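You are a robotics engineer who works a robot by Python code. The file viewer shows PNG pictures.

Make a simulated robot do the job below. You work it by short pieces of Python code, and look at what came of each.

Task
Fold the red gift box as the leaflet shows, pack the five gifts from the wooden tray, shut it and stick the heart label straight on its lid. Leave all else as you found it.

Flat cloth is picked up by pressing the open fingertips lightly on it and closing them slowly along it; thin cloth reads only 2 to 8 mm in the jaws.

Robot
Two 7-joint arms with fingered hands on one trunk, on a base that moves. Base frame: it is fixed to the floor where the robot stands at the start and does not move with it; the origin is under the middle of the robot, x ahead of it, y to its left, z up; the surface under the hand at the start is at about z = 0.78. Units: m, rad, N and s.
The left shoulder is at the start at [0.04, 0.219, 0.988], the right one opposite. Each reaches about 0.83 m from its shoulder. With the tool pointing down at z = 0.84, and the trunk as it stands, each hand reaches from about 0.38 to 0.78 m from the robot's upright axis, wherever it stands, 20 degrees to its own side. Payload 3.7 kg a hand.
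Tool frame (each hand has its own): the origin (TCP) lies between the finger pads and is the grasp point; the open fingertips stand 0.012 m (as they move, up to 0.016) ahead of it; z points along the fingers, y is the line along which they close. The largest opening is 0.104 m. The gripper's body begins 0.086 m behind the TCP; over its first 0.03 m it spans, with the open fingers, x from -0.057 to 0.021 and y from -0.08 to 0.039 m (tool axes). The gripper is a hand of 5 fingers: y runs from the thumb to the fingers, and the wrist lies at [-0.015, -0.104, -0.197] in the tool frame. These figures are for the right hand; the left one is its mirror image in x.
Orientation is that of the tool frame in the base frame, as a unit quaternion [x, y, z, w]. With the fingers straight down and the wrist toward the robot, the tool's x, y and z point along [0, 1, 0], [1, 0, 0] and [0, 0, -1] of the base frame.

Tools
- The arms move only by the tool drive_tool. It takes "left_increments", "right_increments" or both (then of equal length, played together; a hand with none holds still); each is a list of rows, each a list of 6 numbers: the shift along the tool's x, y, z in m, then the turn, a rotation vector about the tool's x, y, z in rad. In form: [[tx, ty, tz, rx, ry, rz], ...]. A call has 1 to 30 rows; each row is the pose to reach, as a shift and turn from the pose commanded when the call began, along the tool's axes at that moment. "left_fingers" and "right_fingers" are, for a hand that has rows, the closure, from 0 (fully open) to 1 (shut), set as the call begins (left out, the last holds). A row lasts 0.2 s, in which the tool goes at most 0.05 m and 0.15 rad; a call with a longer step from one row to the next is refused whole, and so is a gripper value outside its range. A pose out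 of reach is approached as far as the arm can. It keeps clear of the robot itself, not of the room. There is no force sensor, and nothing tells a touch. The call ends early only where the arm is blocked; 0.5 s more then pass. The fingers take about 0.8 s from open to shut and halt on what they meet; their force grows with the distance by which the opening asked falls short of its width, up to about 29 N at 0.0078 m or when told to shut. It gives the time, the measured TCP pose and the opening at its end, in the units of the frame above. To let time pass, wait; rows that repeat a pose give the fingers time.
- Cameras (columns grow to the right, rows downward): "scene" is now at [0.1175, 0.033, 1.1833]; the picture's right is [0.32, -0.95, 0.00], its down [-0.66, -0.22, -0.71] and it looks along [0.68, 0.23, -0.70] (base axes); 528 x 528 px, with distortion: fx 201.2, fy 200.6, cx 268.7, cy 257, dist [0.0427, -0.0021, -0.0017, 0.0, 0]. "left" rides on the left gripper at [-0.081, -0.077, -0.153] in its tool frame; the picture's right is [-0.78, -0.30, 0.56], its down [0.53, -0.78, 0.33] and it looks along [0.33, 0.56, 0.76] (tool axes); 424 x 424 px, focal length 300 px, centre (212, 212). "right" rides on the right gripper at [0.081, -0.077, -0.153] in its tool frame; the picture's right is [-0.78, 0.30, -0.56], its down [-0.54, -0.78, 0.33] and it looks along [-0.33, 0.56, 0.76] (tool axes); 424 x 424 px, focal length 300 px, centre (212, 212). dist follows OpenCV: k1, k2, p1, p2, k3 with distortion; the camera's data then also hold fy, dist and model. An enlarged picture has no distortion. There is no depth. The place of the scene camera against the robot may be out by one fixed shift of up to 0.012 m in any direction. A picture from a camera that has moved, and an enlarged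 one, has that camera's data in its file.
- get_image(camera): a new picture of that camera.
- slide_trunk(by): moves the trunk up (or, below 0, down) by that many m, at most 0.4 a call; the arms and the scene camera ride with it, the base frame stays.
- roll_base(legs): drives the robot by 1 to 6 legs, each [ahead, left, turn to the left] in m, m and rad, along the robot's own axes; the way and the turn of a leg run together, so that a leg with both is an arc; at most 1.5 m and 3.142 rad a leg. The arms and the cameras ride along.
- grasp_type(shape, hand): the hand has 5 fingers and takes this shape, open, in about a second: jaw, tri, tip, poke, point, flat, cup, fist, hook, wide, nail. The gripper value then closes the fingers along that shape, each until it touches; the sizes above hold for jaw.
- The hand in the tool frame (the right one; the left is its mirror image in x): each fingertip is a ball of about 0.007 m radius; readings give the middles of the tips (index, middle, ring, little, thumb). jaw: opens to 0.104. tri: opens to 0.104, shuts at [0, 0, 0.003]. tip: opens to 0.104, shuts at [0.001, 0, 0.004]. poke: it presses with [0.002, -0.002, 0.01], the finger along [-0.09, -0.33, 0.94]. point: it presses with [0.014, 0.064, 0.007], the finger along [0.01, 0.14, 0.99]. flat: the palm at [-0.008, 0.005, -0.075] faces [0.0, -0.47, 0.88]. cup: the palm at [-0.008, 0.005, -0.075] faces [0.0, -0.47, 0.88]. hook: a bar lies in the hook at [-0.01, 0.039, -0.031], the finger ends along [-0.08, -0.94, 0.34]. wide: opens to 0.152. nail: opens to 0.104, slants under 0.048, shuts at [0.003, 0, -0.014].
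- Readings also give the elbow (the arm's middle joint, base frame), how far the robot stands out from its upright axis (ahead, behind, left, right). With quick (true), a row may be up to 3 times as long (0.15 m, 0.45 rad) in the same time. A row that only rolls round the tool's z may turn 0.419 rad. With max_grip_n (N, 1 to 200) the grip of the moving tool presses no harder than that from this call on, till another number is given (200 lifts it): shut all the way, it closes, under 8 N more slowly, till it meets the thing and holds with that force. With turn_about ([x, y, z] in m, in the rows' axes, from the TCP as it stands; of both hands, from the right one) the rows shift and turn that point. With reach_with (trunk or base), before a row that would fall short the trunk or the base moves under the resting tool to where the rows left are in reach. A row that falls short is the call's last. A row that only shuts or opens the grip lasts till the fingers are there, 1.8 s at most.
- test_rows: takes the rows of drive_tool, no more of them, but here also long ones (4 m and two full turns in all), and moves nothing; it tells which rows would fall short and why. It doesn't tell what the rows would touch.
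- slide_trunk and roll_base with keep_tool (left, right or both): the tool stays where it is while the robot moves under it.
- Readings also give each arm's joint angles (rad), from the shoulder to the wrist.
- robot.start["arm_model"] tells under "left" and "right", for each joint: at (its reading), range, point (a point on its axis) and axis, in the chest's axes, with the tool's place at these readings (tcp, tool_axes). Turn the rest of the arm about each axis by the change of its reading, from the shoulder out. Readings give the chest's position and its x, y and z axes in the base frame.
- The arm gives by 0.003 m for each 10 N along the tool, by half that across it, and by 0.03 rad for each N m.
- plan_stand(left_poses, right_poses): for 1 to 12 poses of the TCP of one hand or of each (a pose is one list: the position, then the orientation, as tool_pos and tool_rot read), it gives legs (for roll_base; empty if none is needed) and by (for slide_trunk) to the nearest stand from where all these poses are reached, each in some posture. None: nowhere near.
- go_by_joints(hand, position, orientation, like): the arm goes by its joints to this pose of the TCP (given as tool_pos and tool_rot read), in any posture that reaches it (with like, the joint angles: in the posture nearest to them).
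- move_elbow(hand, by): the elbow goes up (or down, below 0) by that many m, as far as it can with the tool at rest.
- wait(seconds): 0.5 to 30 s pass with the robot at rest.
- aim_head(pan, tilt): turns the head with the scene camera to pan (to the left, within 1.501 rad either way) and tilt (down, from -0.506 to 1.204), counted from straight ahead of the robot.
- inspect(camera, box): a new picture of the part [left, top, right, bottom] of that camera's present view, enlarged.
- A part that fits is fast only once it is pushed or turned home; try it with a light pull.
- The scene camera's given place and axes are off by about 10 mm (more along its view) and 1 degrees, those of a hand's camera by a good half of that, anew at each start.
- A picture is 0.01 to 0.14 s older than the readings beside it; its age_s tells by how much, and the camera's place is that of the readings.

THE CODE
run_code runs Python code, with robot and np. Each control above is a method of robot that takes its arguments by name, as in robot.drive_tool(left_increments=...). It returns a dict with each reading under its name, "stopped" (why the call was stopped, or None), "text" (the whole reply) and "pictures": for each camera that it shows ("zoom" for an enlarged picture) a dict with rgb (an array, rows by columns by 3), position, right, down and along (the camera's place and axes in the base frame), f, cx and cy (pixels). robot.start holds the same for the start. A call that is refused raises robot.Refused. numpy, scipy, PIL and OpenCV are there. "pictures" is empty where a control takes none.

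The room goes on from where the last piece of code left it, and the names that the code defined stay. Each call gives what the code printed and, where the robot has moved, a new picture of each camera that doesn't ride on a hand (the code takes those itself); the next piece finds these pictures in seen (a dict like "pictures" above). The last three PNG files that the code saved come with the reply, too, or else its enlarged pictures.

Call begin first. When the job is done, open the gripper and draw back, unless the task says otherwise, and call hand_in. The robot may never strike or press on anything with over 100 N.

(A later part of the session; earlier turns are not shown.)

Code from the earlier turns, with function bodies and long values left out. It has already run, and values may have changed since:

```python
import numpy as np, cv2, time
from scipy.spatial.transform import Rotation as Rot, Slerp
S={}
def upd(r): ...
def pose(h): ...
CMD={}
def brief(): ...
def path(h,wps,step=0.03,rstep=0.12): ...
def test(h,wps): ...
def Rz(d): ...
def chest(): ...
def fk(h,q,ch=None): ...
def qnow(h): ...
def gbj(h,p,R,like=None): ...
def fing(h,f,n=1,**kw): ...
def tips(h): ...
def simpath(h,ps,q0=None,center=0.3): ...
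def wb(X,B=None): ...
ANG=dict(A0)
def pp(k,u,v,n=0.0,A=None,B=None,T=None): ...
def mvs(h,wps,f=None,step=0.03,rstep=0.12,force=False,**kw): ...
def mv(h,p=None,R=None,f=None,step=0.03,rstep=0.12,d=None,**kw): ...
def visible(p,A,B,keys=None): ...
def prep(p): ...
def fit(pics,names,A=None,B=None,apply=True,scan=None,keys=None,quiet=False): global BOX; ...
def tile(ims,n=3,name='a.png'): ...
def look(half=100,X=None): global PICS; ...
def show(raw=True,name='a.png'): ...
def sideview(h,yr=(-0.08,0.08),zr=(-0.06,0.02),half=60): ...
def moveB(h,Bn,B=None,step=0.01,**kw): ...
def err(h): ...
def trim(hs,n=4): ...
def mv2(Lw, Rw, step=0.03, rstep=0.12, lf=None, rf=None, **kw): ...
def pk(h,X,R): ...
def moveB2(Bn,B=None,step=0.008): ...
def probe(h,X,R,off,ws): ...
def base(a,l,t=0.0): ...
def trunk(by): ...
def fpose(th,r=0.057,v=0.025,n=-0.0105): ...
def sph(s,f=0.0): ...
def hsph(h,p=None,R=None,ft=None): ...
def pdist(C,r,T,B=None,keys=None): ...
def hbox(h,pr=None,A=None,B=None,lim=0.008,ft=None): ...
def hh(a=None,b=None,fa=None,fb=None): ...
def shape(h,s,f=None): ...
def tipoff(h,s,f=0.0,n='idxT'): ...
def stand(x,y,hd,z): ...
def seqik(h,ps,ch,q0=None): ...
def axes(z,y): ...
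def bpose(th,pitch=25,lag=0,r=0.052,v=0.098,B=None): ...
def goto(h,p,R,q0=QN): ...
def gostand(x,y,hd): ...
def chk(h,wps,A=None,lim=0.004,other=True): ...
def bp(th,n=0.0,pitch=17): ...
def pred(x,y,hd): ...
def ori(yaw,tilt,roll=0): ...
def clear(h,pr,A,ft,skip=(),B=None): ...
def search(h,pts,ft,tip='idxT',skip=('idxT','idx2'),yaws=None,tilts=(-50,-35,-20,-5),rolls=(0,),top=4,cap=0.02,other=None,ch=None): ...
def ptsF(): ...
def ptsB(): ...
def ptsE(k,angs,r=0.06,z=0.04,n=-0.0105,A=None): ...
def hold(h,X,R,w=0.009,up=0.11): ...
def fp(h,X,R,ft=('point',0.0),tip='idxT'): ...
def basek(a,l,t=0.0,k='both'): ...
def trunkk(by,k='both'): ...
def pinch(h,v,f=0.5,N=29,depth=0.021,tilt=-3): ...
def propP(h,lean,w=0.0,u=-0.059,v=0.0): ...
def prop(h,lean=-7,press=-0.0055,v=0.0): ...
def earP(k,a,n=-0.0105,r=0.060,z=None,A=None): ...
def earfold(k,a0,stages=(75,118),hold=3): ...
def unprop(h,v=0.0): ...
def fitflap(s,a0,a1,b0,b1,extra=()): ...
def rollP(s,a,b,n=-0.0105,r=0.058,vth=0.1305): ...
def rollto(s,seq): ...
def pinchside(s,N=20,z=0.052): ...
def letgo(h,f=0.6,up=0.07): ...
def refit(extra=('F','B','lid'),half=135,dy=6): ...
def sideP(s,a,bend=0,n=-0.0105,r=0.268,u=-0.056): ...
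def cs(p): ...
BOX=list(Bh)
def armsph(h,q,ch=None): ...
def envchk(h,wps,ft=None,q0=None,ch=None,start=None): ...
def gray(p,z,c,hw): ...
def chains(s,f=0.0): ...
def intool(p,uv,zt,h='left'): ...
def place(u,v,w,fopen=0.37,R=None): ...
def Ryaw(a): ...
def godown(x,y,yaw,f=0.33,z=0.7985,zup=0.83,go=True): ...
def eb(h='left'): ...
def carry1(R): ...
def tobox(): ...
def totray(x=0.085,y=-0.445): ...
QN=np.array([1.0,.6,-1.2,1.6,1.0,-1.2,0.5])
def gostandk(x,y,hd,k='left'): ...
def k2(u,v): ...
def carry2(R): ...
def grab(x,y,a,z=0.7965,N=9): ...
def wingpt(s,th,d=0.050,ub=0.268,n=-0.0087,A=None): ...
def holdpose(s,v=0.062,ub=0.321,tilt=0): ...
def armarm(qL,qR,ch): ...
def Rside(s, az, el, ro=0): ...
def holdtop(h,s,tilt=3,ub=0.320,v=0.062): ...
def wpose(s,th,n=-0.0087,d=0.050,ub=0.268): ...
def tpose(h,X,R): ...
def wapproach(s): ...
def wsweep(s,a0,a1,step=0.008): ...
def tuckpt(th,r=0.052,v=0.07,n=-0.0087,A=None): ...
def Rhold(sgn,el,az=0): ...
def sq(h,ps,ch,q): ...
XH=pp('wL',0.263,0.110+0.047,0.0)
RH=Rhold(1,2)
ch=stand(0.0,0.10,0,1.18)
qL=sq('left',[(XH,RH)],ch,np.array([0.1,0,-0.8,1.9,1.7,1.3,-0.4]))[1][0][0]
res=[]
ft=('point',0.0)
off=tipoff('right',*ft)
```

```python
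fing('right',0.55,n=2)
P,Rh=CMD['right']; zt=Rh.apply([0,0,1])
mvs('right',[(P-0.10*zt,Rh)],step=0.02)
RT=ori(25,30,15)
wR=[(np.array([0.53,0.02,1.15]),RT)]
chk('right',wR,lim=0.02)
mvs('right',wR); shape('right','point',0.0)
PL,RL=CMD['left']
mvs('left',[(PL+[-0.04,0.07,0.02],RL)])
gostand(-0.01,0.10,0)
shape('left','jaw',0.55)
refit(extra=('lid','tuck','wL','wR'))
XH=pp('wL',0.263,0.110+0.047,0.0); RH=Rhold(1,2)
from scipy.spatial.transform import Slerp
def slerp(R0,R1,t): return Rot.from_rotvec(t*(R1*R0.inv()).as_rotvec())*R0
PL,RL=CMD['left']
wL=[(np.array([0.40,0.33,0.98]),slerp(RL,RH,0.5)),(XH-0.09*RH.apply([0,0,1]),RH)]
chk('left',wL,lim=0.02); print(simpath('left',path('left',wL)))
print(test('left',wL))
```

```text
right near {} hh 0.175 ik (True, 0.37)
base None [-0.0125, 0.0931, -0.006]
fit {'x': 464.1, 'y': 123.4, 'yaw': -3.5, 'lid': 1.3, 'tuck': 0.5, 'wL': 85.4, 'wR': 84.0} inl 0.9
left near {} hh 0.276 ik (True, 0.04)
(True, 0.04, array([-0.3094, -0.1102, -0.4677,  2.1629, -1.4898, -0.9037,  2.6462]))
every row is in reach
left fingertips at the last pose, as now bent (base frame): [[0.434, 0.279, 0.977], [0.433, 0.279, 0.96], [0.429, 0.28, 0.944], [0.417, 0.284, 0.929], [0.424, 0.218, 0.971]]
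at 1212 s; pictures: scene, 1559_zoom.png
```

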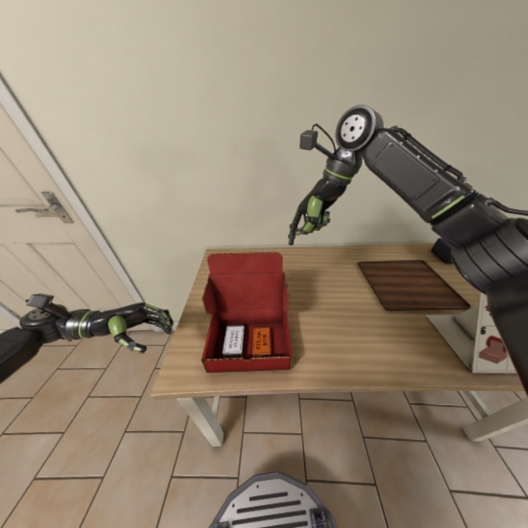

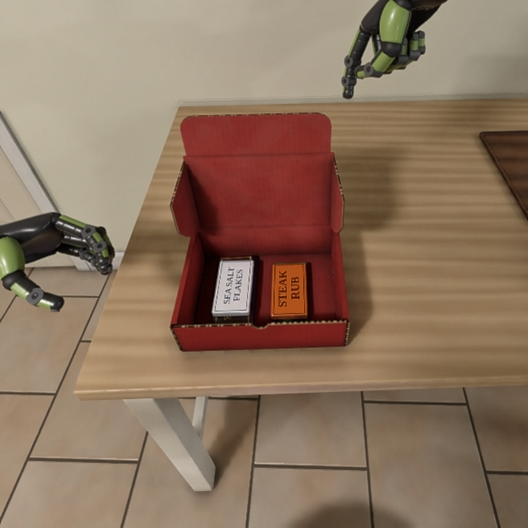

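```python
qa=qnow('left')
Pg=XH-0.10*RH.apply([0,0,1])+np.array([0,0.06,0.02])
r=sq('left',[(Pg,RH)],chest(),np.array([0.0,0.1,-0.6,2.0,1.9,1.15,-0.47])); qb=r[1][0][0]
print(qa.round(2),qb.round(2),r[0])
def jchk(h,qa,qb):
    out=[]
    for t in np.linspace(0,1,11):
        f_=fk(h,qa+(qb-qa)*t)
        p_,R_=f_[0],f_[1]
        if not isinstance(R_,Rot): R_=Rot.from_matrix(R_)
        out.append((p_.round(2),hbox(h,(p_,R_),lim=0.04)))
    return out
for o in jchk('left',qa,qb): print(o)
```

```text
[ 0.66  1.06 -0.8   1.4   2.58 -1.34 -0.25] [-0.25  0.23 -0.48  2.32  1.92  1.12 -0.51] 0.18831400657295738
(array([0.39, 0.33, 0.98]), {})
(array([0.41, 0.27, 0.95]), {'wL': (38, 'mid1')})
(array([0.43, 0.22, 0.93]), {'wL': (0, 'mid1'), 'sL': (36, 'litT'), 'tL': (33, 'litT'), 'iL': (35, 'litT')})
(array([0.44, 0.18, 0.93]), {'wL': (-5, 'ring0'), 'tL': (38, 'lit1'), 'iL': (40, 'lit1')})
(array([0.45, 0.15, 0.93]), {'wL': (-5, 'ring0'), 'tL': (40, 'palm')})
(array([0.46, 0.14, 0.95]), {'wL': (2, 'palm'), 'sL': (38, 'palm'), 'tL': (35, 'palm'), 'iL': (39, 'palm')})
(array([0.47, 0.14, 0.96]), {'wL': (13, 'lit0')})
(array([0.47, 0.16, 0.98]), {'wL': (11, 'mid0')})
(array([0.47, 0.2 , 0.99]), {'wL': (1, 'ring2')})
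(array([0.45, 0.25, 1.  ]), {})
(array([0.41, 0.31, 0.99]), {})
at 1212 s; pictures: none, as the robot has not moved
```

```python
mv('right',d=[0,-0.02,0.02])
print(np.array(tips('right')).round(3))
x0,y0,h0=S['robot x, y, heading']
gostand(x0-0.26,y0,0)
x1,y1,h1=S['robot x, y, heading']
Pg=XH-0.085*RH.apply([0,0,1])+np.array([0,0.03,0.01])
gbj('left',Pg+np.array([x1-x0,y1-y0,0]),RH,like=[float(v) for v in qb])
print(qnow('left').round(2))
gostand(-0.03,0.10,0)
brief()
refit(extra=('lid','tuck','wL','wR')); show(raw=False)
```

```text
[[ 0.537 -0.024  1.143]
 [ 0.524 -0.078  1.22 ]
 [ 0.53  -0.094  1.22 ]
 [ 0.538 -0.104  1.222]
 [ 0.527 -0.036  1.183]]
base None [-0.2711, 0.0928, 0.002]
Traceback (most recent call last):
  File "code177", line 8, in <module>
    gbj('left',Pg+np.array([x1-x0,y1-y0,0]),RH,like=[float(v) for v in qb])
    ~~~^^^^^^^^^^^^^^^^^^^^^^^^^^^^^^^^^^^^^^^^^^^^^^^^^^^^^^^^^^^^^^^^^^^^
  File "code19", line 29, in gbj
    r=upd(robot.go_by_joints(**a)); print(r['stopped'],[l for l in r['text'].split('\n') if l.split(':')[0] not in r]); sync(h)
          ~~~~~~~~~~~~~~~~~~^^^^^
Refused: it found no way there; nothing moved
at 1215 s; pictures: scene
```

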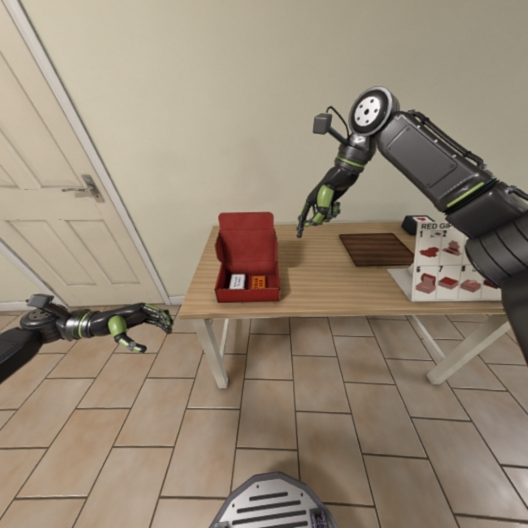

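```python
def fkp(h,q,ch=None):
    f_=fk(h,q,ch); R_=f_[1]
    return np.array(f_[0]),(R_ if isinstance(R_,Rot) else Rot.from_matrix(R_))
qa=qnow('left')
Pg2=Pg+np.array([x1-(-0.03),0,0])
r=sq('left',[(Pg2,RH)],chest(),np.array([0.0,0.1,-0.6,2.0,1.9,1.15,-0.47])); qb=r[1][0][0]; print(qb.round(2),r[0])
for t in (0.33,0.72,1.0):
    q=qa+(qb-qa)*t
    p_,R_=fkp('left',q)
    print(t,p_.round(3))
    gbj('left',p_,R_,like=[float(v) for v in q])
    print(qnow('left').round(2))
```

```text
[-0.13  0.16 -0.54  2.18  1.88  1.14 -0.5 ] 0.33096568031478446
0.33 [0.201 0.171 0.924]
None []
[ 0.42  0.79 -0.75  1.67  2.39 -0.5  -0.36]
0.72 [0.239 0.153 0.974]
None []
[ 0.52  0.7  -1.2   1.97  2.07  0.9  -0.05]
1.0 [0.19  0.275 0.983]
None []
[ 0.34  0.57 -1.09  2.18  2.13  1.73 -0.23]
at 1221 s; pictures: scene
```

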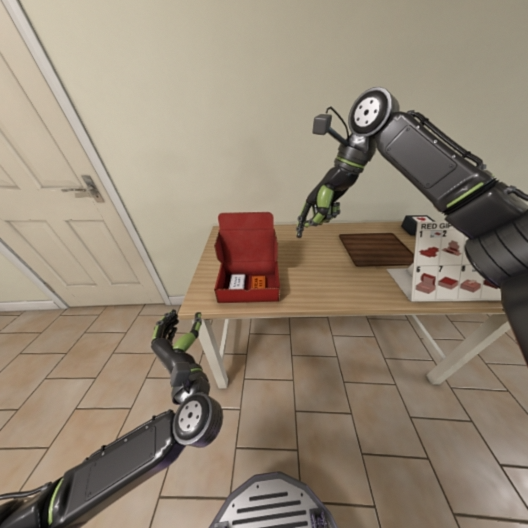

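```python
gostand(-0.03,0.095,0)
brief()
refit(extra=('lid','tuck','wL','wR'))
XH=pp('wL',0.263,0.110+0.047,0.0); RH=Rhold(1,2); zt=RH.apply([0,0,1])
wL=[(XH-0.05*zt,RH),(XH,RH)]
chk('left',wL,lim=0.012)
mvs('left',wL[:1]); trim('left',2)
mvs('left',wL[1:],step=0.012); trim('left',2)
brief(); print(qnow('left').round(2))
look(125); show(raw=False)
```

```text
base None [-0.0274, 0.0974, 0.0]
t=1223.8 
 left: p=[0.4316 0.2767 0.9831] z=[ 0.99 -0.15 -0.03] y=[ 0.15  0.99 -0.  ] err=[0. 0. 0.]mm 0.0deg w=0.0465 el=[0.1121, 0.4734, 0.9308]
 right: p=[ 0.4812 -0.0601  1.1693] z=[-0.55  0.03 -0.84] y=[ 0.76  0.44 -0.48] err=[0. 0. 0.]mm 0.0deg w=0.0958 el=[0.2916, -0.2599, 1.2434]
fit {'x': 463.3, 'y': 124.1, 'yaw': -4.0, 'lid': 1.4, 'tuck': -1.5, 'wL': 85.6, 'wR': 82.9} inl 0.95
left near {} hh 0.244 ik (True, 0.37)
t=1228.3 
 left: p=[0.5138 0.2348 0.9682] z=[ 0.99 -0.16 -0.03] y=[0.16 0.99 0.  ] err=[ 0.5  0.3 -0.3]mm 0.0deg w=0.0465 el=[0.1582, 0.4169, 0.9265]
 right: p=[ 0.4808 -0.0617  1.17  ] z=[-0.55  0.03 -0.84] y=[ 0.76  0.44 -0.48] err=[-0.4 -1.6  0.7]mm 0.2deg w=0.0958 el=[0.2923, -0.2629, 1.243]
[ 0.48  0.38 -1.06  1.86  2.2   1.6  -0.19]
at 1228 s; pictures: scene, a.png
```

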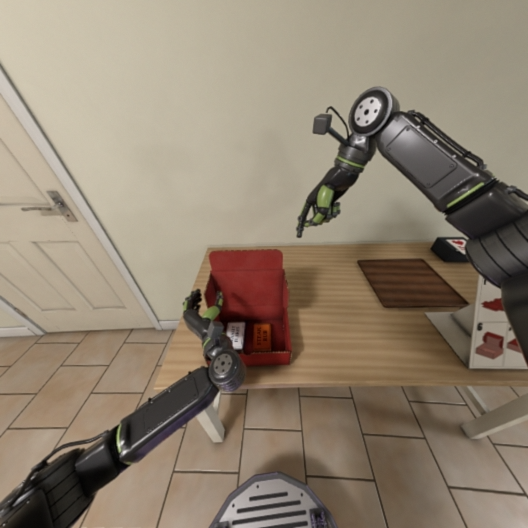

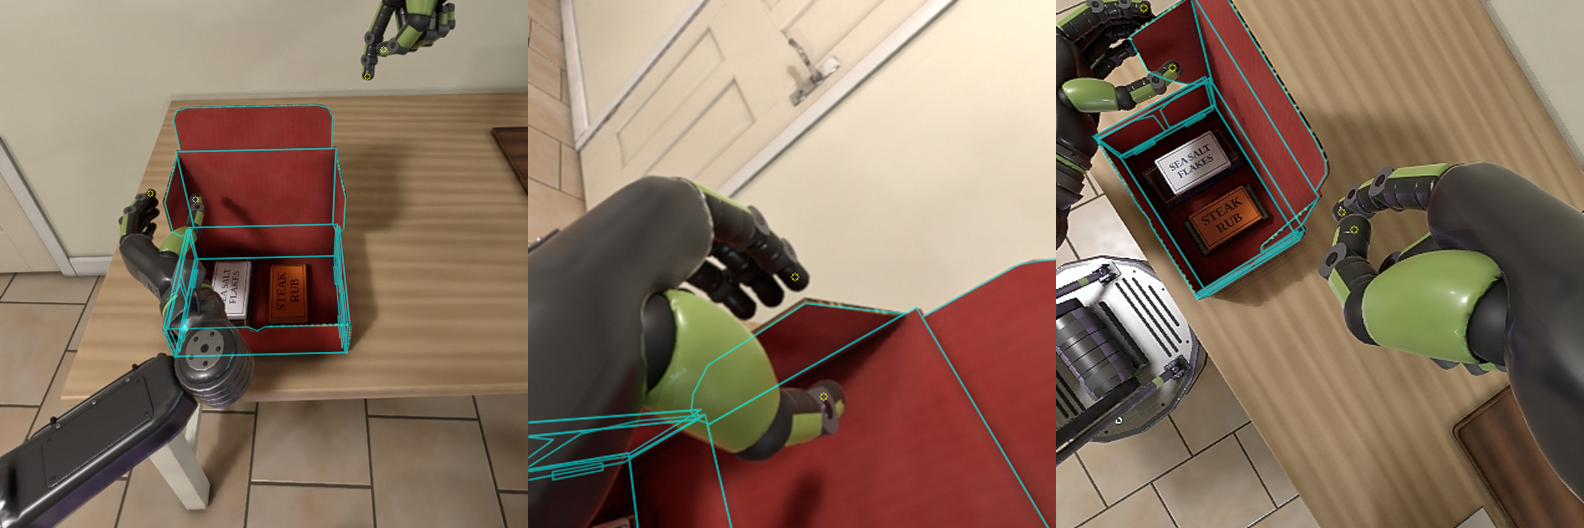

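```python
fing('left',1.0,n=4,max_grip_n=29)
upd(robot.wait(seconds=1))
refit(extra=('lid','tuck','wL','wR'))
def kpose(th,n=-0.0087,r=0.052,v=0.07,R=None):
    X,A=tuckpt(th,r=r,v=v,n=n)
    return tpose('right',X,R or RT)
RT=ori(25,30,15)
wps=[kpose(0,n=-0.03,r=0.105),kpose(0,n=-0.022)]
chk('right',wps,lim=0.008)
print(simpath('right',path('right',wps+[kpose(a) for a in (0,30,60,90,120)])))
mvs('right',wps,step=0.02); trim('right',2)
refit(extra=('lid','tuck','wL','wR'))
show(raw=False)
```

```text
fit {'x': 462.8, 'y': 123.9, 'yaw': -3.4, 'lid': 1.4, 'tuck': -1.8, 'wL': 92.0, 'wR': 83.0} inl 0.93
right near {} hh 0.106 ik (False, 13)
(False, 7, array([ 1.8594, -0.2939, -1.4699,  0.0749,  1.8415, -1.7027,  0.0794]))
Traceback (most recent call last):
  File "code180", line 12, in <module>
    mvs('right',wps,step=0.02); trim('right',2)
    ~~~^^^^^^^^^^^^^^^^^^^^^^^
  File "code27", line 52, in mvs
    if not force: guard(h,ps)
                  ~~~~~^^^^^^
  File "code27", line 48, in guard
    if not ok: raise RuntimeError(f'guard: {h} row {m}/{len(ps)} unreachable q={q.round(2)}')
               ^^^^^^^^^^^^^^^^^^^^^^^^^^^^^^^^^^^^^^^^^^^^^^^^^^^^^^^^^^^^^^^^^^^^^^^^^^^^^^
RuntimeError: guard: right row 9/14 unreachable q=[ 1.86 -0.24 -1.47  0.13  1.84 -1.71  0.08]
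at 1232 s; pictures: scene, 1591_zoom.png
```

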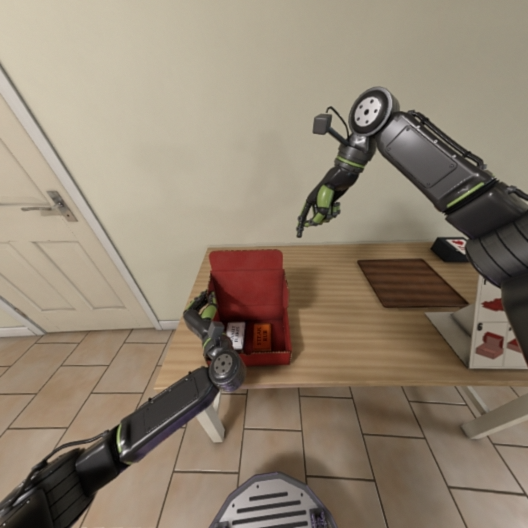

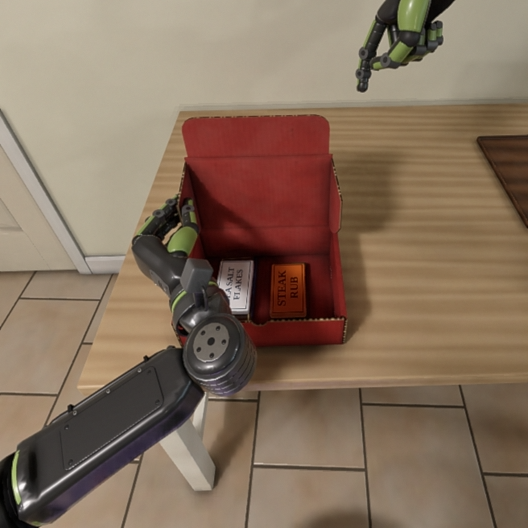

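```python
ps=[kpose(0,n=-0.03,r=0.105),kpose(0,n=-0.022)]+[kpose(a) for a in (30,60,90,120)]
for st in [(0.01,0.12,0),(0.02,0.15,0),(0.0,0.14,8),(0.02,0.12,8),(0.0,0.10,15),(0.03,0.16,5)]:
  for z in (1.18,1.22):
    ch=stand(*st,z)
    r=sq('right',ps,ch,qnow('right')); l=sq('left',[CMD['left']],ch,qnow('left'))
    print(st,z,None if r is None else (round(r[0],2),r[1][0][0].round(2)),None if l is None else (round(l[0],2),l[1][0][0].round(2)))
```

```text
(0.01, 0.12, 0) 1.18 (0.36, array([ 1.87, -0.  , -1.5 ,  0.64,  1.91, -1.65,  0.35])) (0.46, array([ 0.08,  0.06, -0.68,  1.94,  1.85,  1.25, -0.45]))
(0.01, 0.12, 0) 1.22 (0.43, array([ 1.79,  0.05, -1.5 ,  0.76,  1.87, -1.58,  0.4 ])) (0.48, array([ 0.06,  0.08, -0.69,  1.83,  1.8 ,  1.23, -0.3 ]))
(0.02, 0.15, 0) 1.18 (0.38, array([ 1.88,  0.13, -1.53,  0.83,  1.95, -1.63,  0.4 ])) (0.41, array([ 0.1 ,  0.01, -0.76,  1.9 ,  1.79,  1.31, -0.44]))
(0.02, 0.15, 0) 1.22 (0.45, array([ 1.8 ,  0.17, -1.52,  0.93,  1.89, -1.56,  0.44])) (0.43, array([ 0.07,  0.03, -0.76,  1.8 ,  1.75,  1.29, -0.3 ]))
(0.0, 0.14, 8) 1.18 (0.39, array([ 1.89,  0.29, -1.56,  0.91,  1.94, -1.62,  0.45])) (0.38, array([ 0.23, -0.02, -0.85,  1.77,  1.89,  1.28, -0.41]))
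(0.0, 0.14, 8) 1.22 (0.45, array([ 1.81,  0.33, -1.54,  1.  ,  1.89, -1.56,  0.48])) (0.4, array([ 0.21, -0.  , -0.86,  1.66,  1.84,  1.25, -0.27]))
(0.02, 0.12, 8) 1.18 (0.42, array([ 1.89,  0.3 , -1.55,  1.01,  1.95, -1.59,  0.55])) (0.43, array([ 0.15,  0.03, -0.81,  1.87,  1.88,  1.25, -0.44]))
(0.02, 0.12, 8) 1.22 (0.47, array([ 1.81,  0.33, -1.54,  1.1 ,  1.89, -1.53,  0.57])) (0.45, array([ 0.13,  0.05, -0.83,  1.77,  1.82,  1.22, -0.3 ]))
(0.0, 0.1, 15) 1.18 (0.41, array([ 1.9 ,  0.4 , -1.58,  1.02,  1.93, -1.59,  0.57])) (0.41, array([ 0.27,  0.  , -0.87,  1.76,  1.97,  1.19, -0.41]))
(0.0, 0.1, 15) 1.22 (0.47, array([ 1.82,  0.44, -1.55,  1.11,  1.87, -1.53,  0.6 ])) (0.42, array([ 0.24,  0.02, -0.89,  1.65,  1.91,  1.16, -0.27]))
(0.03, 0.16, 5) 1.18 (0.42, array([ 1.9 ,  0.34, -1.56,  1.08,  1.97, -1.59,  0.52])) (0.38, array([ 0.14, -0.02, -0.86,  1.85,  1.8 ,  1.33, -0.42]))
(0.03, 0.16, 5) 1.22 (0.47, array([ 1.82,  0.38, -1.55,  1.16,  1.91, -1.53,  0.54])) (0.39, array([ 0.11, -0.01, -0.87,  1.74,  1.75,  1.3 , -0.29]))
at 1232 s; pictures: none, as the robot has not moved
```

```python
fing('left',0.55,n=2)
gostandk(0.02,0.12,8,k='both')
trunkk(0.03)
refit(extra=('lid','tuck','wL','wR'))
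XH=pp('wL',0.263,0.110+0.047,0.0); RH=Rhold(1,2)
mvs('left',[(XH,RH)],step=0.01); trim('left',2)
fing('left',1.0,n=4,max_grip_n=29)
upd(robot.wait(seconds=1))
refit(extra=('lid','tuck','wL','wR'))
wps=[kpose(0,n=-0.03,r=0.105),kpose(0,n=-0.022)]
chk('right',wps,lim=0.008)
print(simpath('right',path('right',wps+[kpose(a) for a in (0,30,60,90,120)])))
mvs('right',wps,step=0.02); trim('right',2)
refit(extra=('lid','tuck','wL','wR'))
show(raw=False)
```

```text
base None [0.0198, 0.124, 0.137]
trunk None [0.0231, 0.1197, 1.2166]
fit {'x': 465.1, 'y': 124.0, 'yaw': -4.2, 'lid': 1.6, 'tuck': -2.2, 'wL': 86.0, 'wR': 83.4} inl 0.93
fit {'x': 464.6, 'y': 124.2, 'yaw': -4.1, 'lid': 1.6, 'tuck': -1.9, 'wL': 90.9, 'wR': 83.2} inl 0.93
right near {} hh 0.106 ik (True, 0.27)
(True, 0.28, array([ 1.6238,  0.507 , -1.5767,  1.635 ,  1.6857, -1.309 ,  0.8997]))
fit {'x': 464.3, 'y': 124.0, 'yaw': -3.6, 'lid': 2.4, 'tuck': -2.8, 'wL': 91.4, 'wR': 84.9} inl 0.9
at 1249 s; pictures: scene, a.png
```

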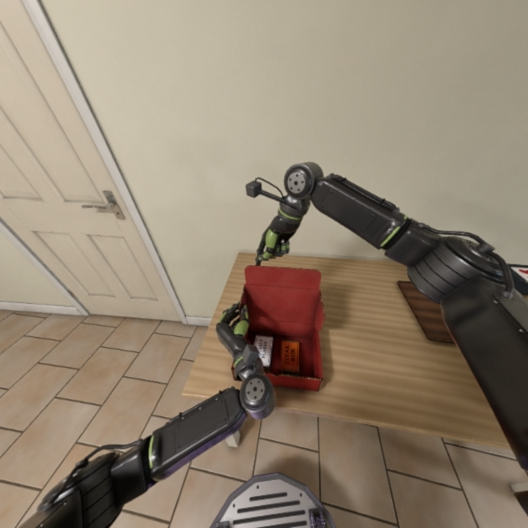

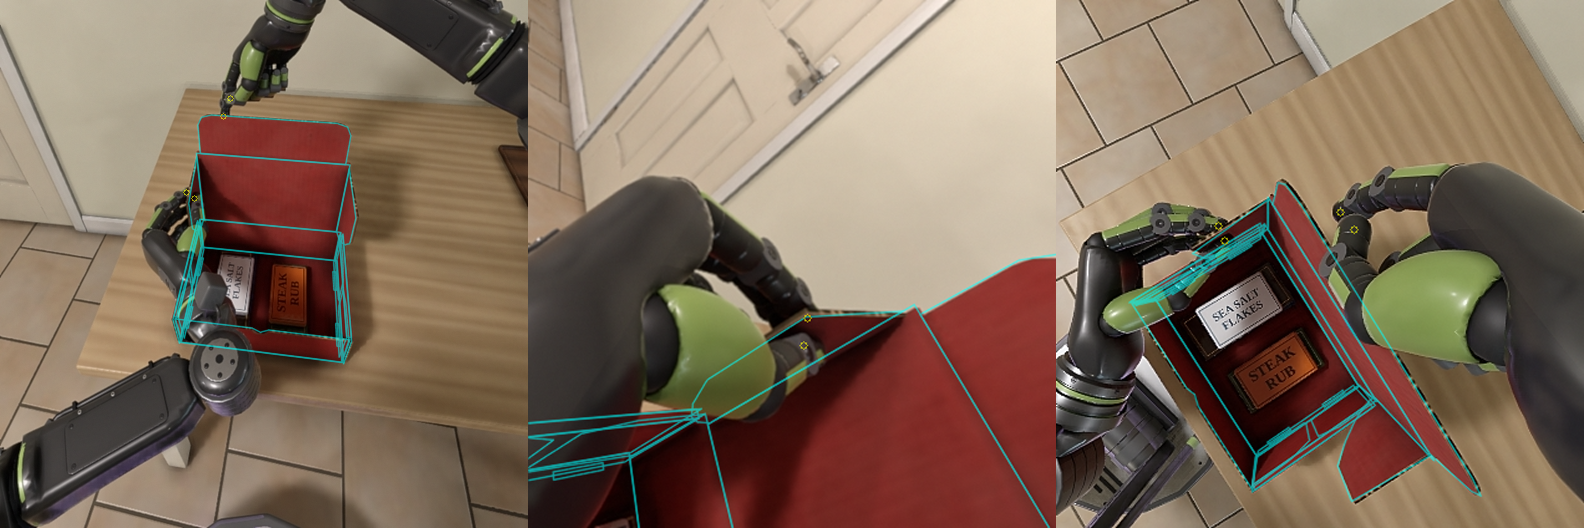

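```python
def ksweep(a0,a1,step=0.008):
    n=max(1,int(abs(a1-a0)/8))
    mvs('right',[kpose(a) for a in np.linspace(a0,a1,n+1)],step=step)
ksweep(0,45)
ANG['tuck']=32
refit(extra=('lid','tuck','wL','wR'))
brief()
show(raw=False)
```

```text
fit {'x': 448.8, 'y': 139.7, 'yaw': -14.8, 'lid': 4.7, 'tuck': 24.4, 'wL': 110.4, 'wR': 85.7} inl 0.92
t=1252.2 
 left: p=[0.5113 0.2348 0.9649] z=[ 0.99 -0.16 -0.03] y=[0.16 0.99 0.  ] err=[-3.2  0.2 -4.4]mm 0.5deg w=0.0012 el=[0.1562, 0.4193, 0.9337]
 right: p=[0.4864 0.1499 1.0901] z=[-0.54  0.03 -0.84] y=[ 0.76  0.43 -0.48] err=[1.9 0.7 3.8]mm 0.6deg w=0.0001 el=[0.3981, -0.1673, 1.2103]
at 1252 s; pictures: scene, a.png
```

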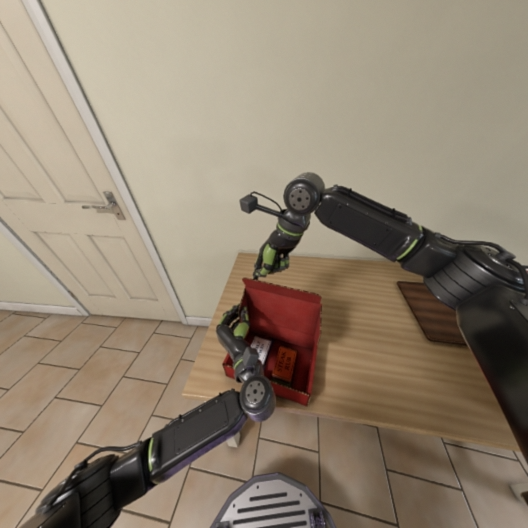

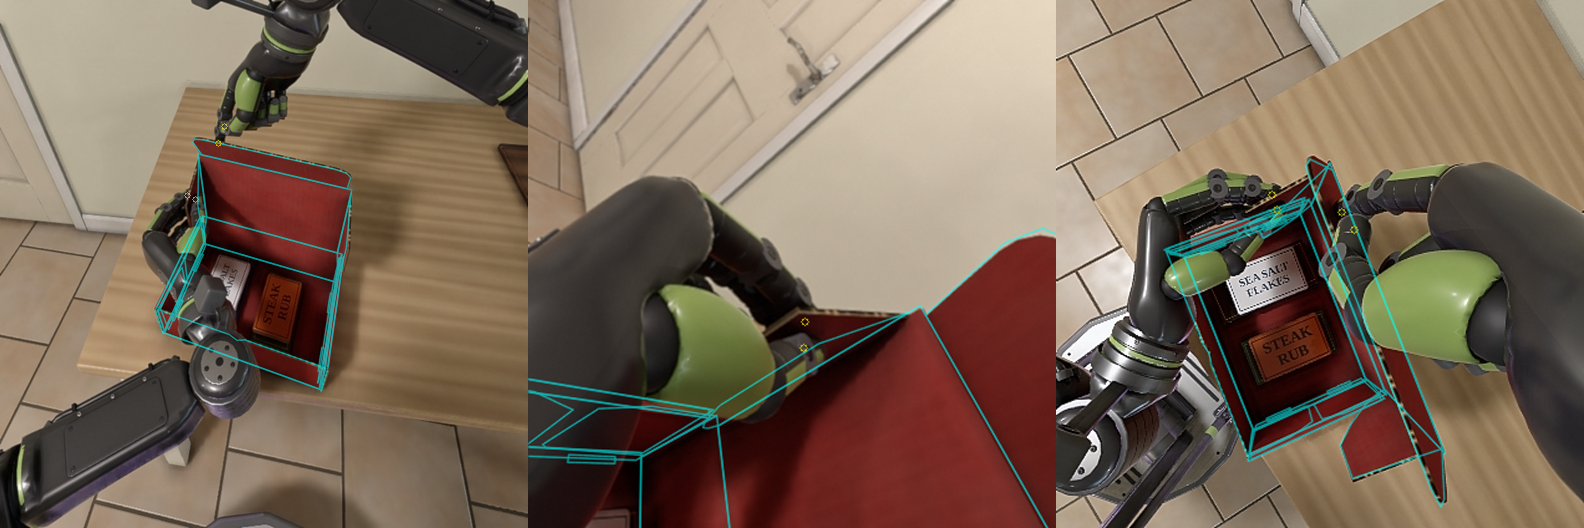

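```python
P,R_=CMD['right']
X,_=tuckpt(ANG['tuck'])
print(wb(P+R_.apply(tipoff('right','point',0.0))).round(4),wb(X).round(4))
mvs('right',[(P+np.array([0.02,-0.004,0.008]),R_),(P+np.array([0.05,-0.008,0.014]),R_)],step=0.008)
ANG['tuck']=0; 
refit(extra=('lid','tuck','wL','wR'))
brief()
show(raw=False)
```

```text
[0.0624 0.0688 0.2778] [0.0671 0.07   0.2848]
fit {'x': 449.7, 'y': 140.5, 'yaw': -13.5, 'lid': 3.0, 'tuck': 2.7, 'wL': 111.1, 'wR': 85.1} inl 0.89
t=1254.1 
 left: p=[0.5147 0.2362 0.9682] z=[ 0.99 -0.16 -0.04] y=[0.16 0.99 0.  ] err=[ 0.2  1.5 -1.1]mm 0.7deg w=0.0005 el=[0.1603, 0.4193, 0.9367]
 right: p=[0.535  0.1404 1.1   ] z=[-0.55  0.02 -0.83] y=[ 0.76  0.44 -0.49] err=[ 0.5 -0.8 -0.3]mm 0.4deg w=0.0001 el=[0.4039, -0.1473, 1.2214]
at 1254 s; pictures: scene, a.png
```

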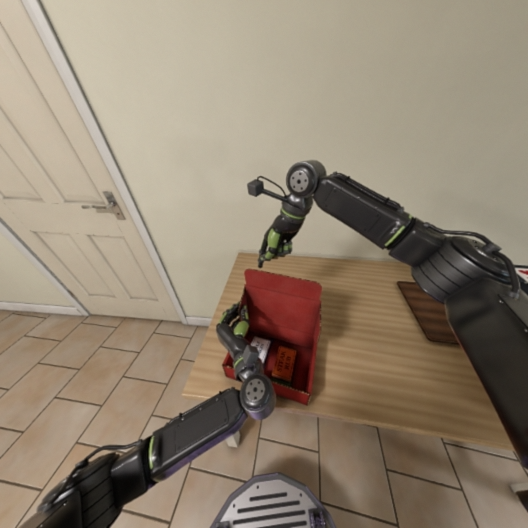

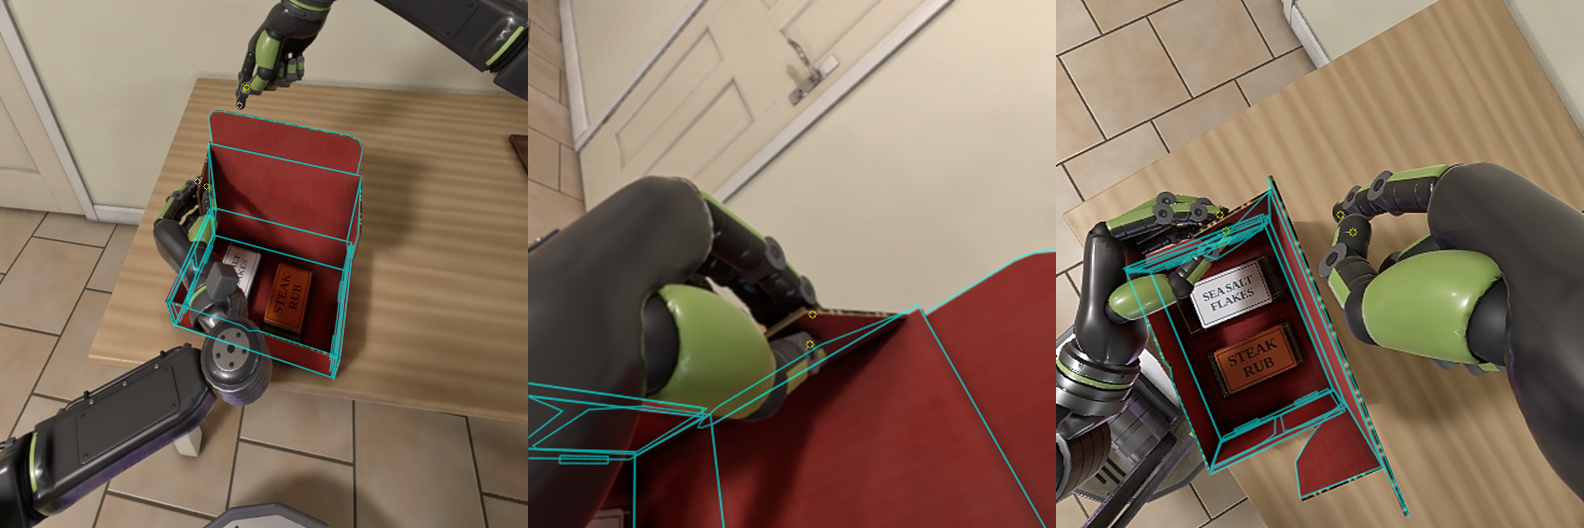

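```python
KV,KR=0.089,0.054
def kpose(th,n=-0.0087,r=None,v=None,R=None):
    X,A=tuckpt(th,r=r or KR,v=KV if v is None else v,n=n)
    return tpose('right',X,R or RT)
print(wb(pose('left')[0]).round(4))
ps=[kpose(3,n=-0.022)]+[kpose(a) for a in (3,30,60,90,120)]
print(simpath('right',path('right',ps)))
for a in (0,30,60,90,118):
    print(a,clear('right',kpose(a),dict(ANG,tuck=a),('point',0.0),skip=('idxT','idx2')),hh(CMD['left'],kpose(a),('jaw',1.0),('point',0.0)))
mvs('right',ps[:1],step=0.012); trim('right',2)
ksweep(3,48)
ANG['tuck']=36
refit(extra=('lid','tuck','wL','wR'))
brief()
show(raw=False)
```

```text
[0.0408 0.1082 0.1885]
(True, 0.44, array([ 1.5988,  0.4315, -1.5445,  1.5999,  1.6522, -1.3256,  0.9431]))
0 (0.00973016164344367, 'tuck', 'idx1') 0.095
30 (0.017671280561103606, 'tuck', 'idx1') 0.082
60 (0.020750654433064133, 'tuck', 'idx1') 0.064
90 (0.017867983418621267, 'tuck', 'idx1') 0.039
118 (0.010457863909703146, 'tuck', 'idx1') 0.013
fit {'x': 452.9, 'y': 141.3, 'yaw': -14.6, 'lid': 5.9, 'tuck': 33.9, 'wL': 115.0, 'wR': 85.6} inl 0.93
t=1258.7 
 left: p=[0.5108 0.236  0.9666] z=[ 0.99 -0.16 -0.04] y=[0.16 0.99 0.  ] err=[-3.7  1.3 -2.7]mm 0.6deg w=0.0015 el=[0.1553, 0.4181, 0.9332]
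 right: p=[0.4814 0.1743 1.0874] z=[-0.53  0.04 -0.84] y=[ 0.77  0.43 -0.47] err=[2.4 0.4 1.6]mm 1.3deg w=0.0001 el=[0.402, -0.1536, 1.2119]
at 1259 s; pictures: scene, a.png
```

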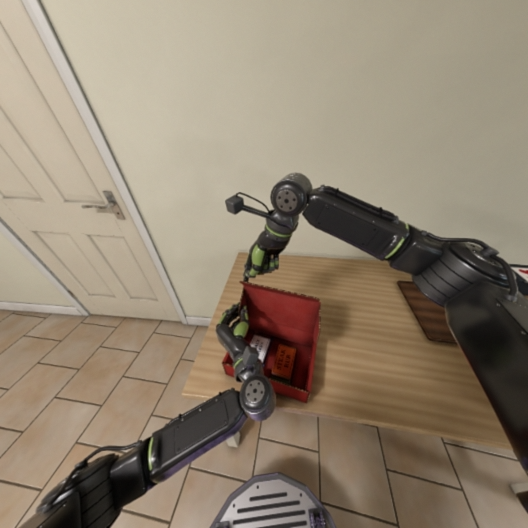

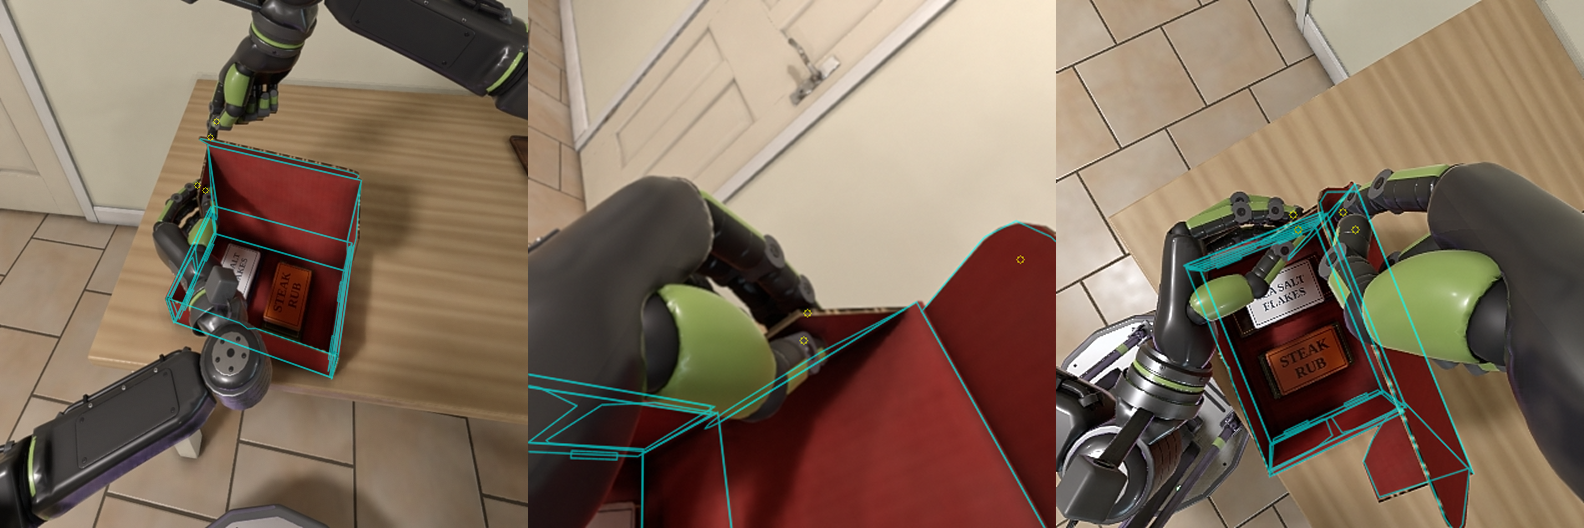

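```python
def wLfrompinch():
    P=wb(pose('left')[0]); return 90+np.degrees(np.arcsin((0.110-P[1])/0.047))
ANG['wL']=wLfrompinch(); print(ANG['wL'])
KR=0.053
ksweep(44,92)
ANG['tuck']=82
refit(extra=('lid','tuck'))
ANG['wL']=wLfrompinch(); print(ANG['wL'])
P,R_=pose('right'); print(wb(P+R_.apply(tipoff('right','point',0.0))).round(4),wb(tuckpt(ANG['tuck'],r=KR,v=KV)[0]).round(4))
brief()
show(raw=False)
```

```text
94.55868378059807
fit {'x': 454.2, 'y': 141.5, 'yaw': -13.9, 'lid': 5.3, 'tuck': 86.3} inl 0.9
95.48634903409217
[0.0259 0.0896 0.2421] [0.0273 0.089  0.2449]
t=1260.6 
 left: p=[0.514  0.2354 0.9682] z=[ 0.99 -0.16 -0.04] y=[0.16 0.99 0.  ] err=[-0.5  0.8 -1.1]mm 0.7deg w=0.0009 el=[0.1587, 0.4171, 0.9321]
 right: p=[0.4579 0.1812 1.0496] z=[-0.54  0.04 -0.84] y=[ 0.77  0.44 -0.47] err=[0.9 1.  2. ]mm 1.1deg w=0.0958 el=[0.4023, -0.157, 1.1871]
at 1261 s; pictures: scene, a.png
```

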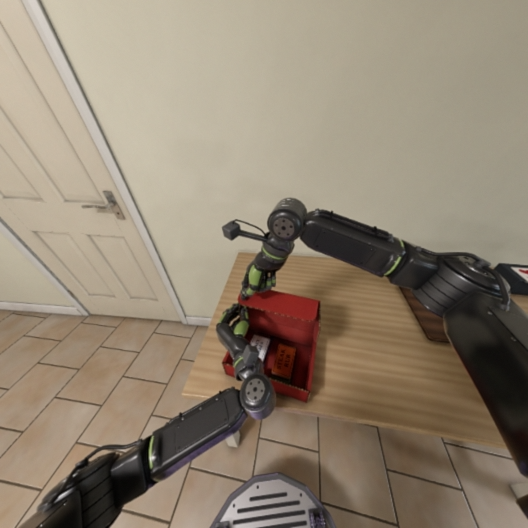

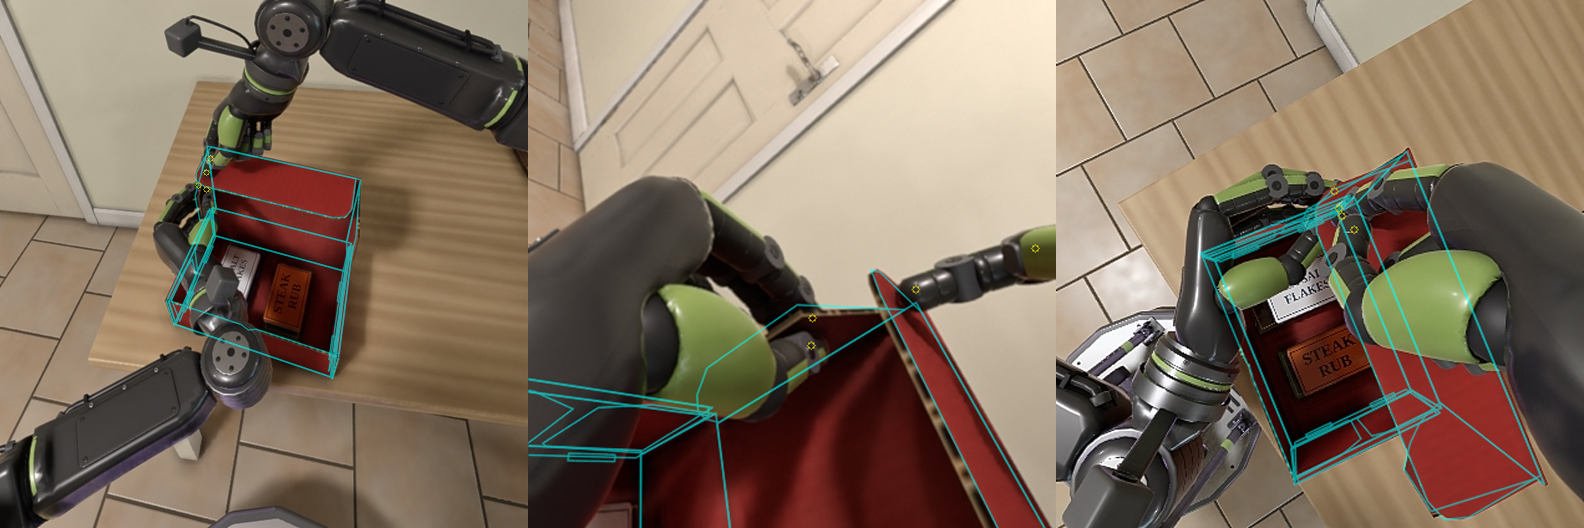

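```python
PL,RL=CMD['left']
mvs('left',[(PL+Rz(BOX[2]).apply([0,0.004,0]),RL)],step=0.004)
ksweep(90,104)
upd(robot.wait(seconds=1))
ANG['tuck']=100
refit(extra=('lid','tuck'))
show(raw=False,name='b.png')
mvs('right',[kpose(a,n=n) for a,n in ((90,-0.0087),(75,-0.012),(62,-0.025),(55,-0.05))],step=0.012)
fing('left',0.55,n=2)
PL,RL=CMD['left']
mvs('left',[(PL-0.075*RL.apply([0,0,1]),RL)],step=0.02)
ANG['tuck']=70; ANG['wL']=86
refit(extra=('lid','tuck','wL','wR'))
show(raw=True)
```

```text
fit {'x': 457.0, 'y': 142.2, 'yaw': -11.7, 'lid': 4.9, 'tuck': 98.9} inl 0.85
fit {'x': 457.3, 'y': 142.5, 'yaw': -11.2, 'lid': 2.4, 'tuck': 69.5, 'wL': 85.6, 'wR': 84.3} inl 0.92
at 1270 s; pictures: scene, b.png, a.png
```

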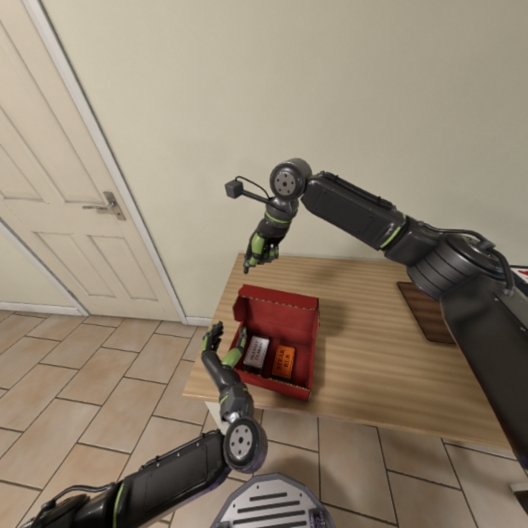

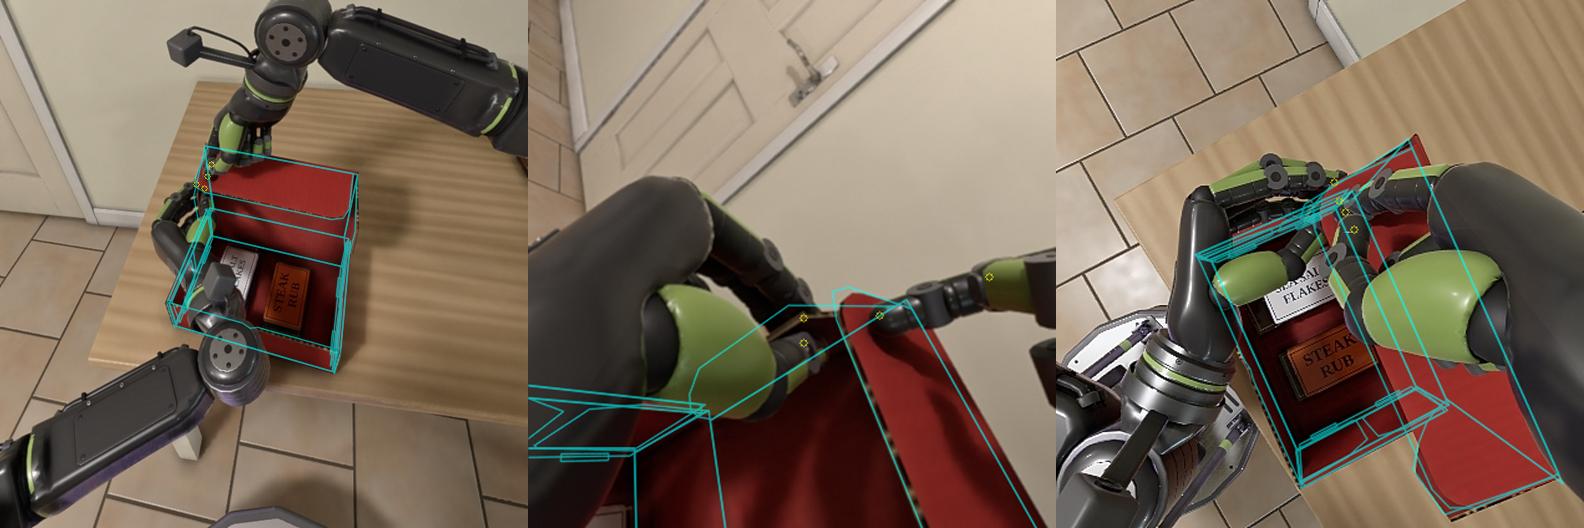

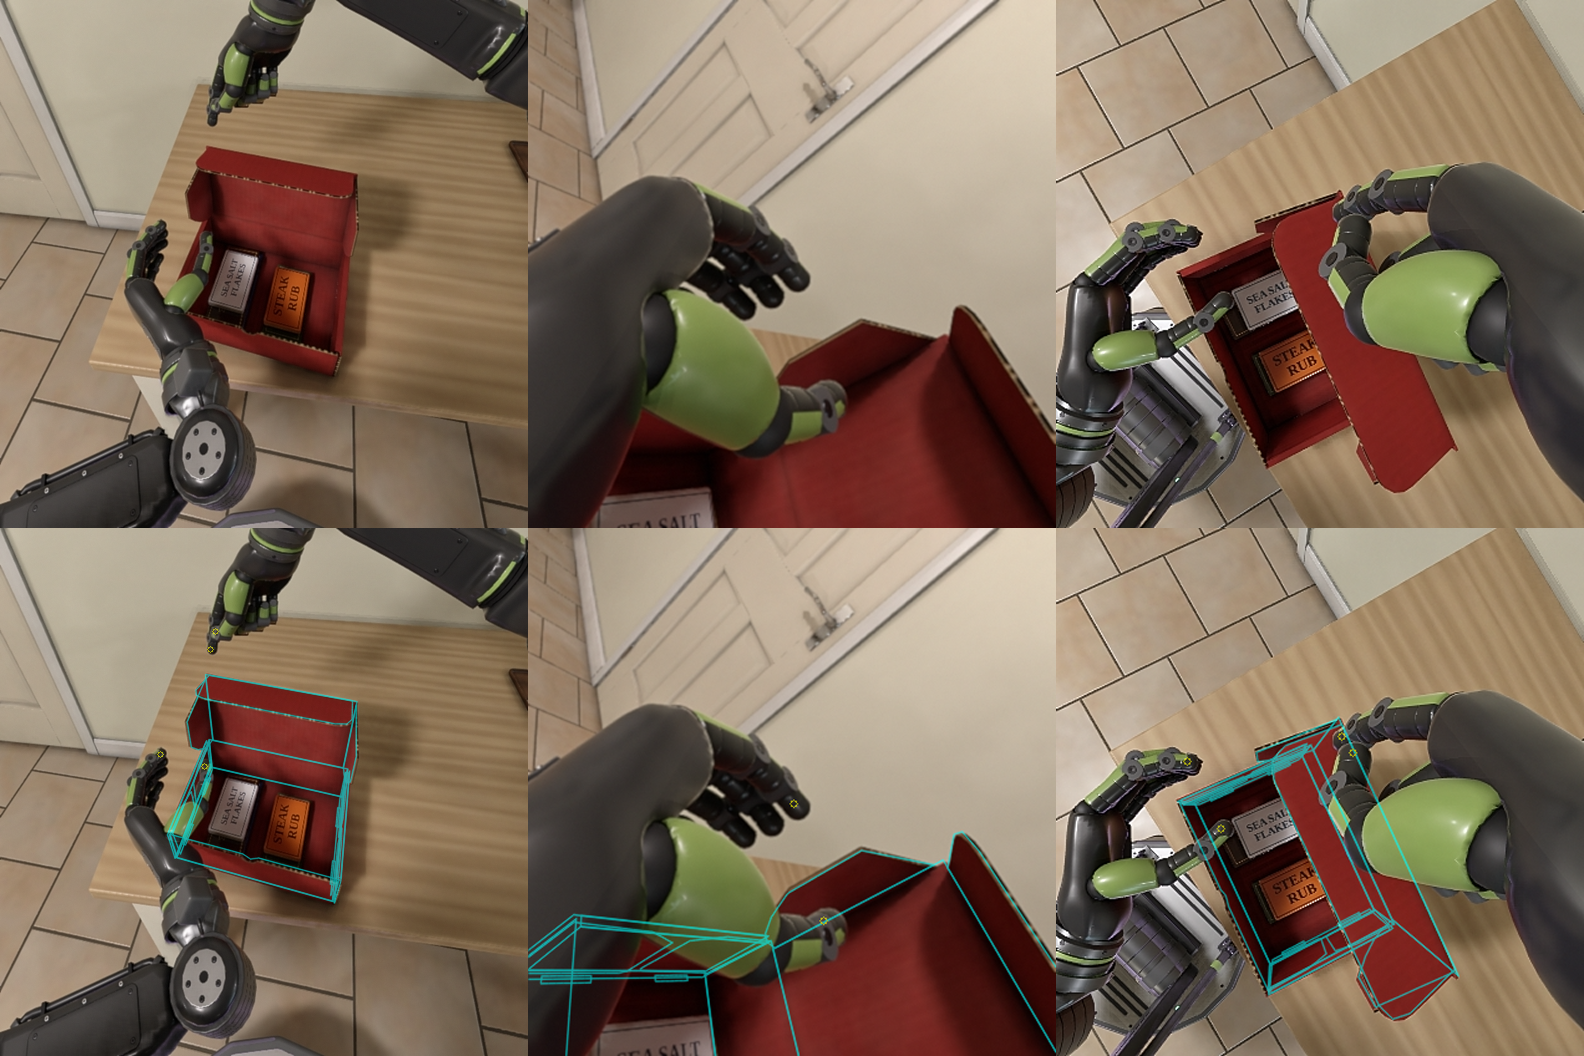

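```python
print({k:round(float(v),1) for k,v in ANG.items()},BOX)
def lidpt(al,L=0.125,v=0.0,n=-0.0087,A=None):
    A=dict(A or ANG); A['lid']=al; 
    return pp('lid',0.155+L,v,n,A),A
def Rgen(az,el,ro):
    # z: azimuth az from +u toward +v, el below horizontal; ro=0 -> y is up-ish; +ro turns y toward +v(left)
    a,e,r=np.radians([az,el,ro])
    z=np.array([np.cos(a)*np.cos(e),np.sin(a)*np.cos(e),-np.sin(e)])
    yu=np.array([np.cos(a)*np.sin(e),np.sin(a)*np.sin(e),np.cos(e)]); yl=np.array([-np.sin(a),np.cos(a),0])
    y=np.cos(r)*yu+np.sin(r)*yl
    return Rz(BOX[2])*Rot.from_matrix(np.c_[np.cross(y,z),y,z])
ft=('point',0.0)
ST=(-0.05,0.20,-5); ch=stand(*ST,1.15)
res=[]
off=tipoff('right',*ft)
for az in (90,110,130,150):
  for el in (15,30,45,60):
    for ro in (-120,-90,-60,-30,0):
        R=Rgen(az,el,ro); ps=[];c=9
        for al in (2,20,40,60):
            X,A=lidpt(al,v=-0.02)
            pr=(X-R.apply(off),R); ps.append(pr)
            c=min(c,clear('right',pr,A,ft,skip=('idxT','idx2'))[0])
        if c<0.004: continue
        r=sq('right',ps,ch,qnow('right'))
        if r is None: continue
        res.append((az,el,ro,round(c,4),round(r[0],2),r[1][0][0].round(2)))
res.sort(key=lambda t:-min(t[3],0.01)-min(t[4],0.5)*0.02)
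for t in res[:10]: print(t)
```

```text
{'F': 89.9, 'B': 86.1, 'lid': 2.4, 'tuck': 69.5, 'wL': 85.6, 'wR': 84.3, 'eFL': 90.0, 'eFR': 90.0, 'eBL': 90.0, 'eBR': 90.0, 'sL': 90.0, 'sR': 90.0, 'tL': 90.0, 'tR': 90.0, 'iL': 90.0, 'iR': 90.0} [np.float64(0.4573105184969995), np.float64(0.14246821981917726), np.float64(-11.183253389315198)]
at 1270 s; pictures: none, as the robot has not moved
```

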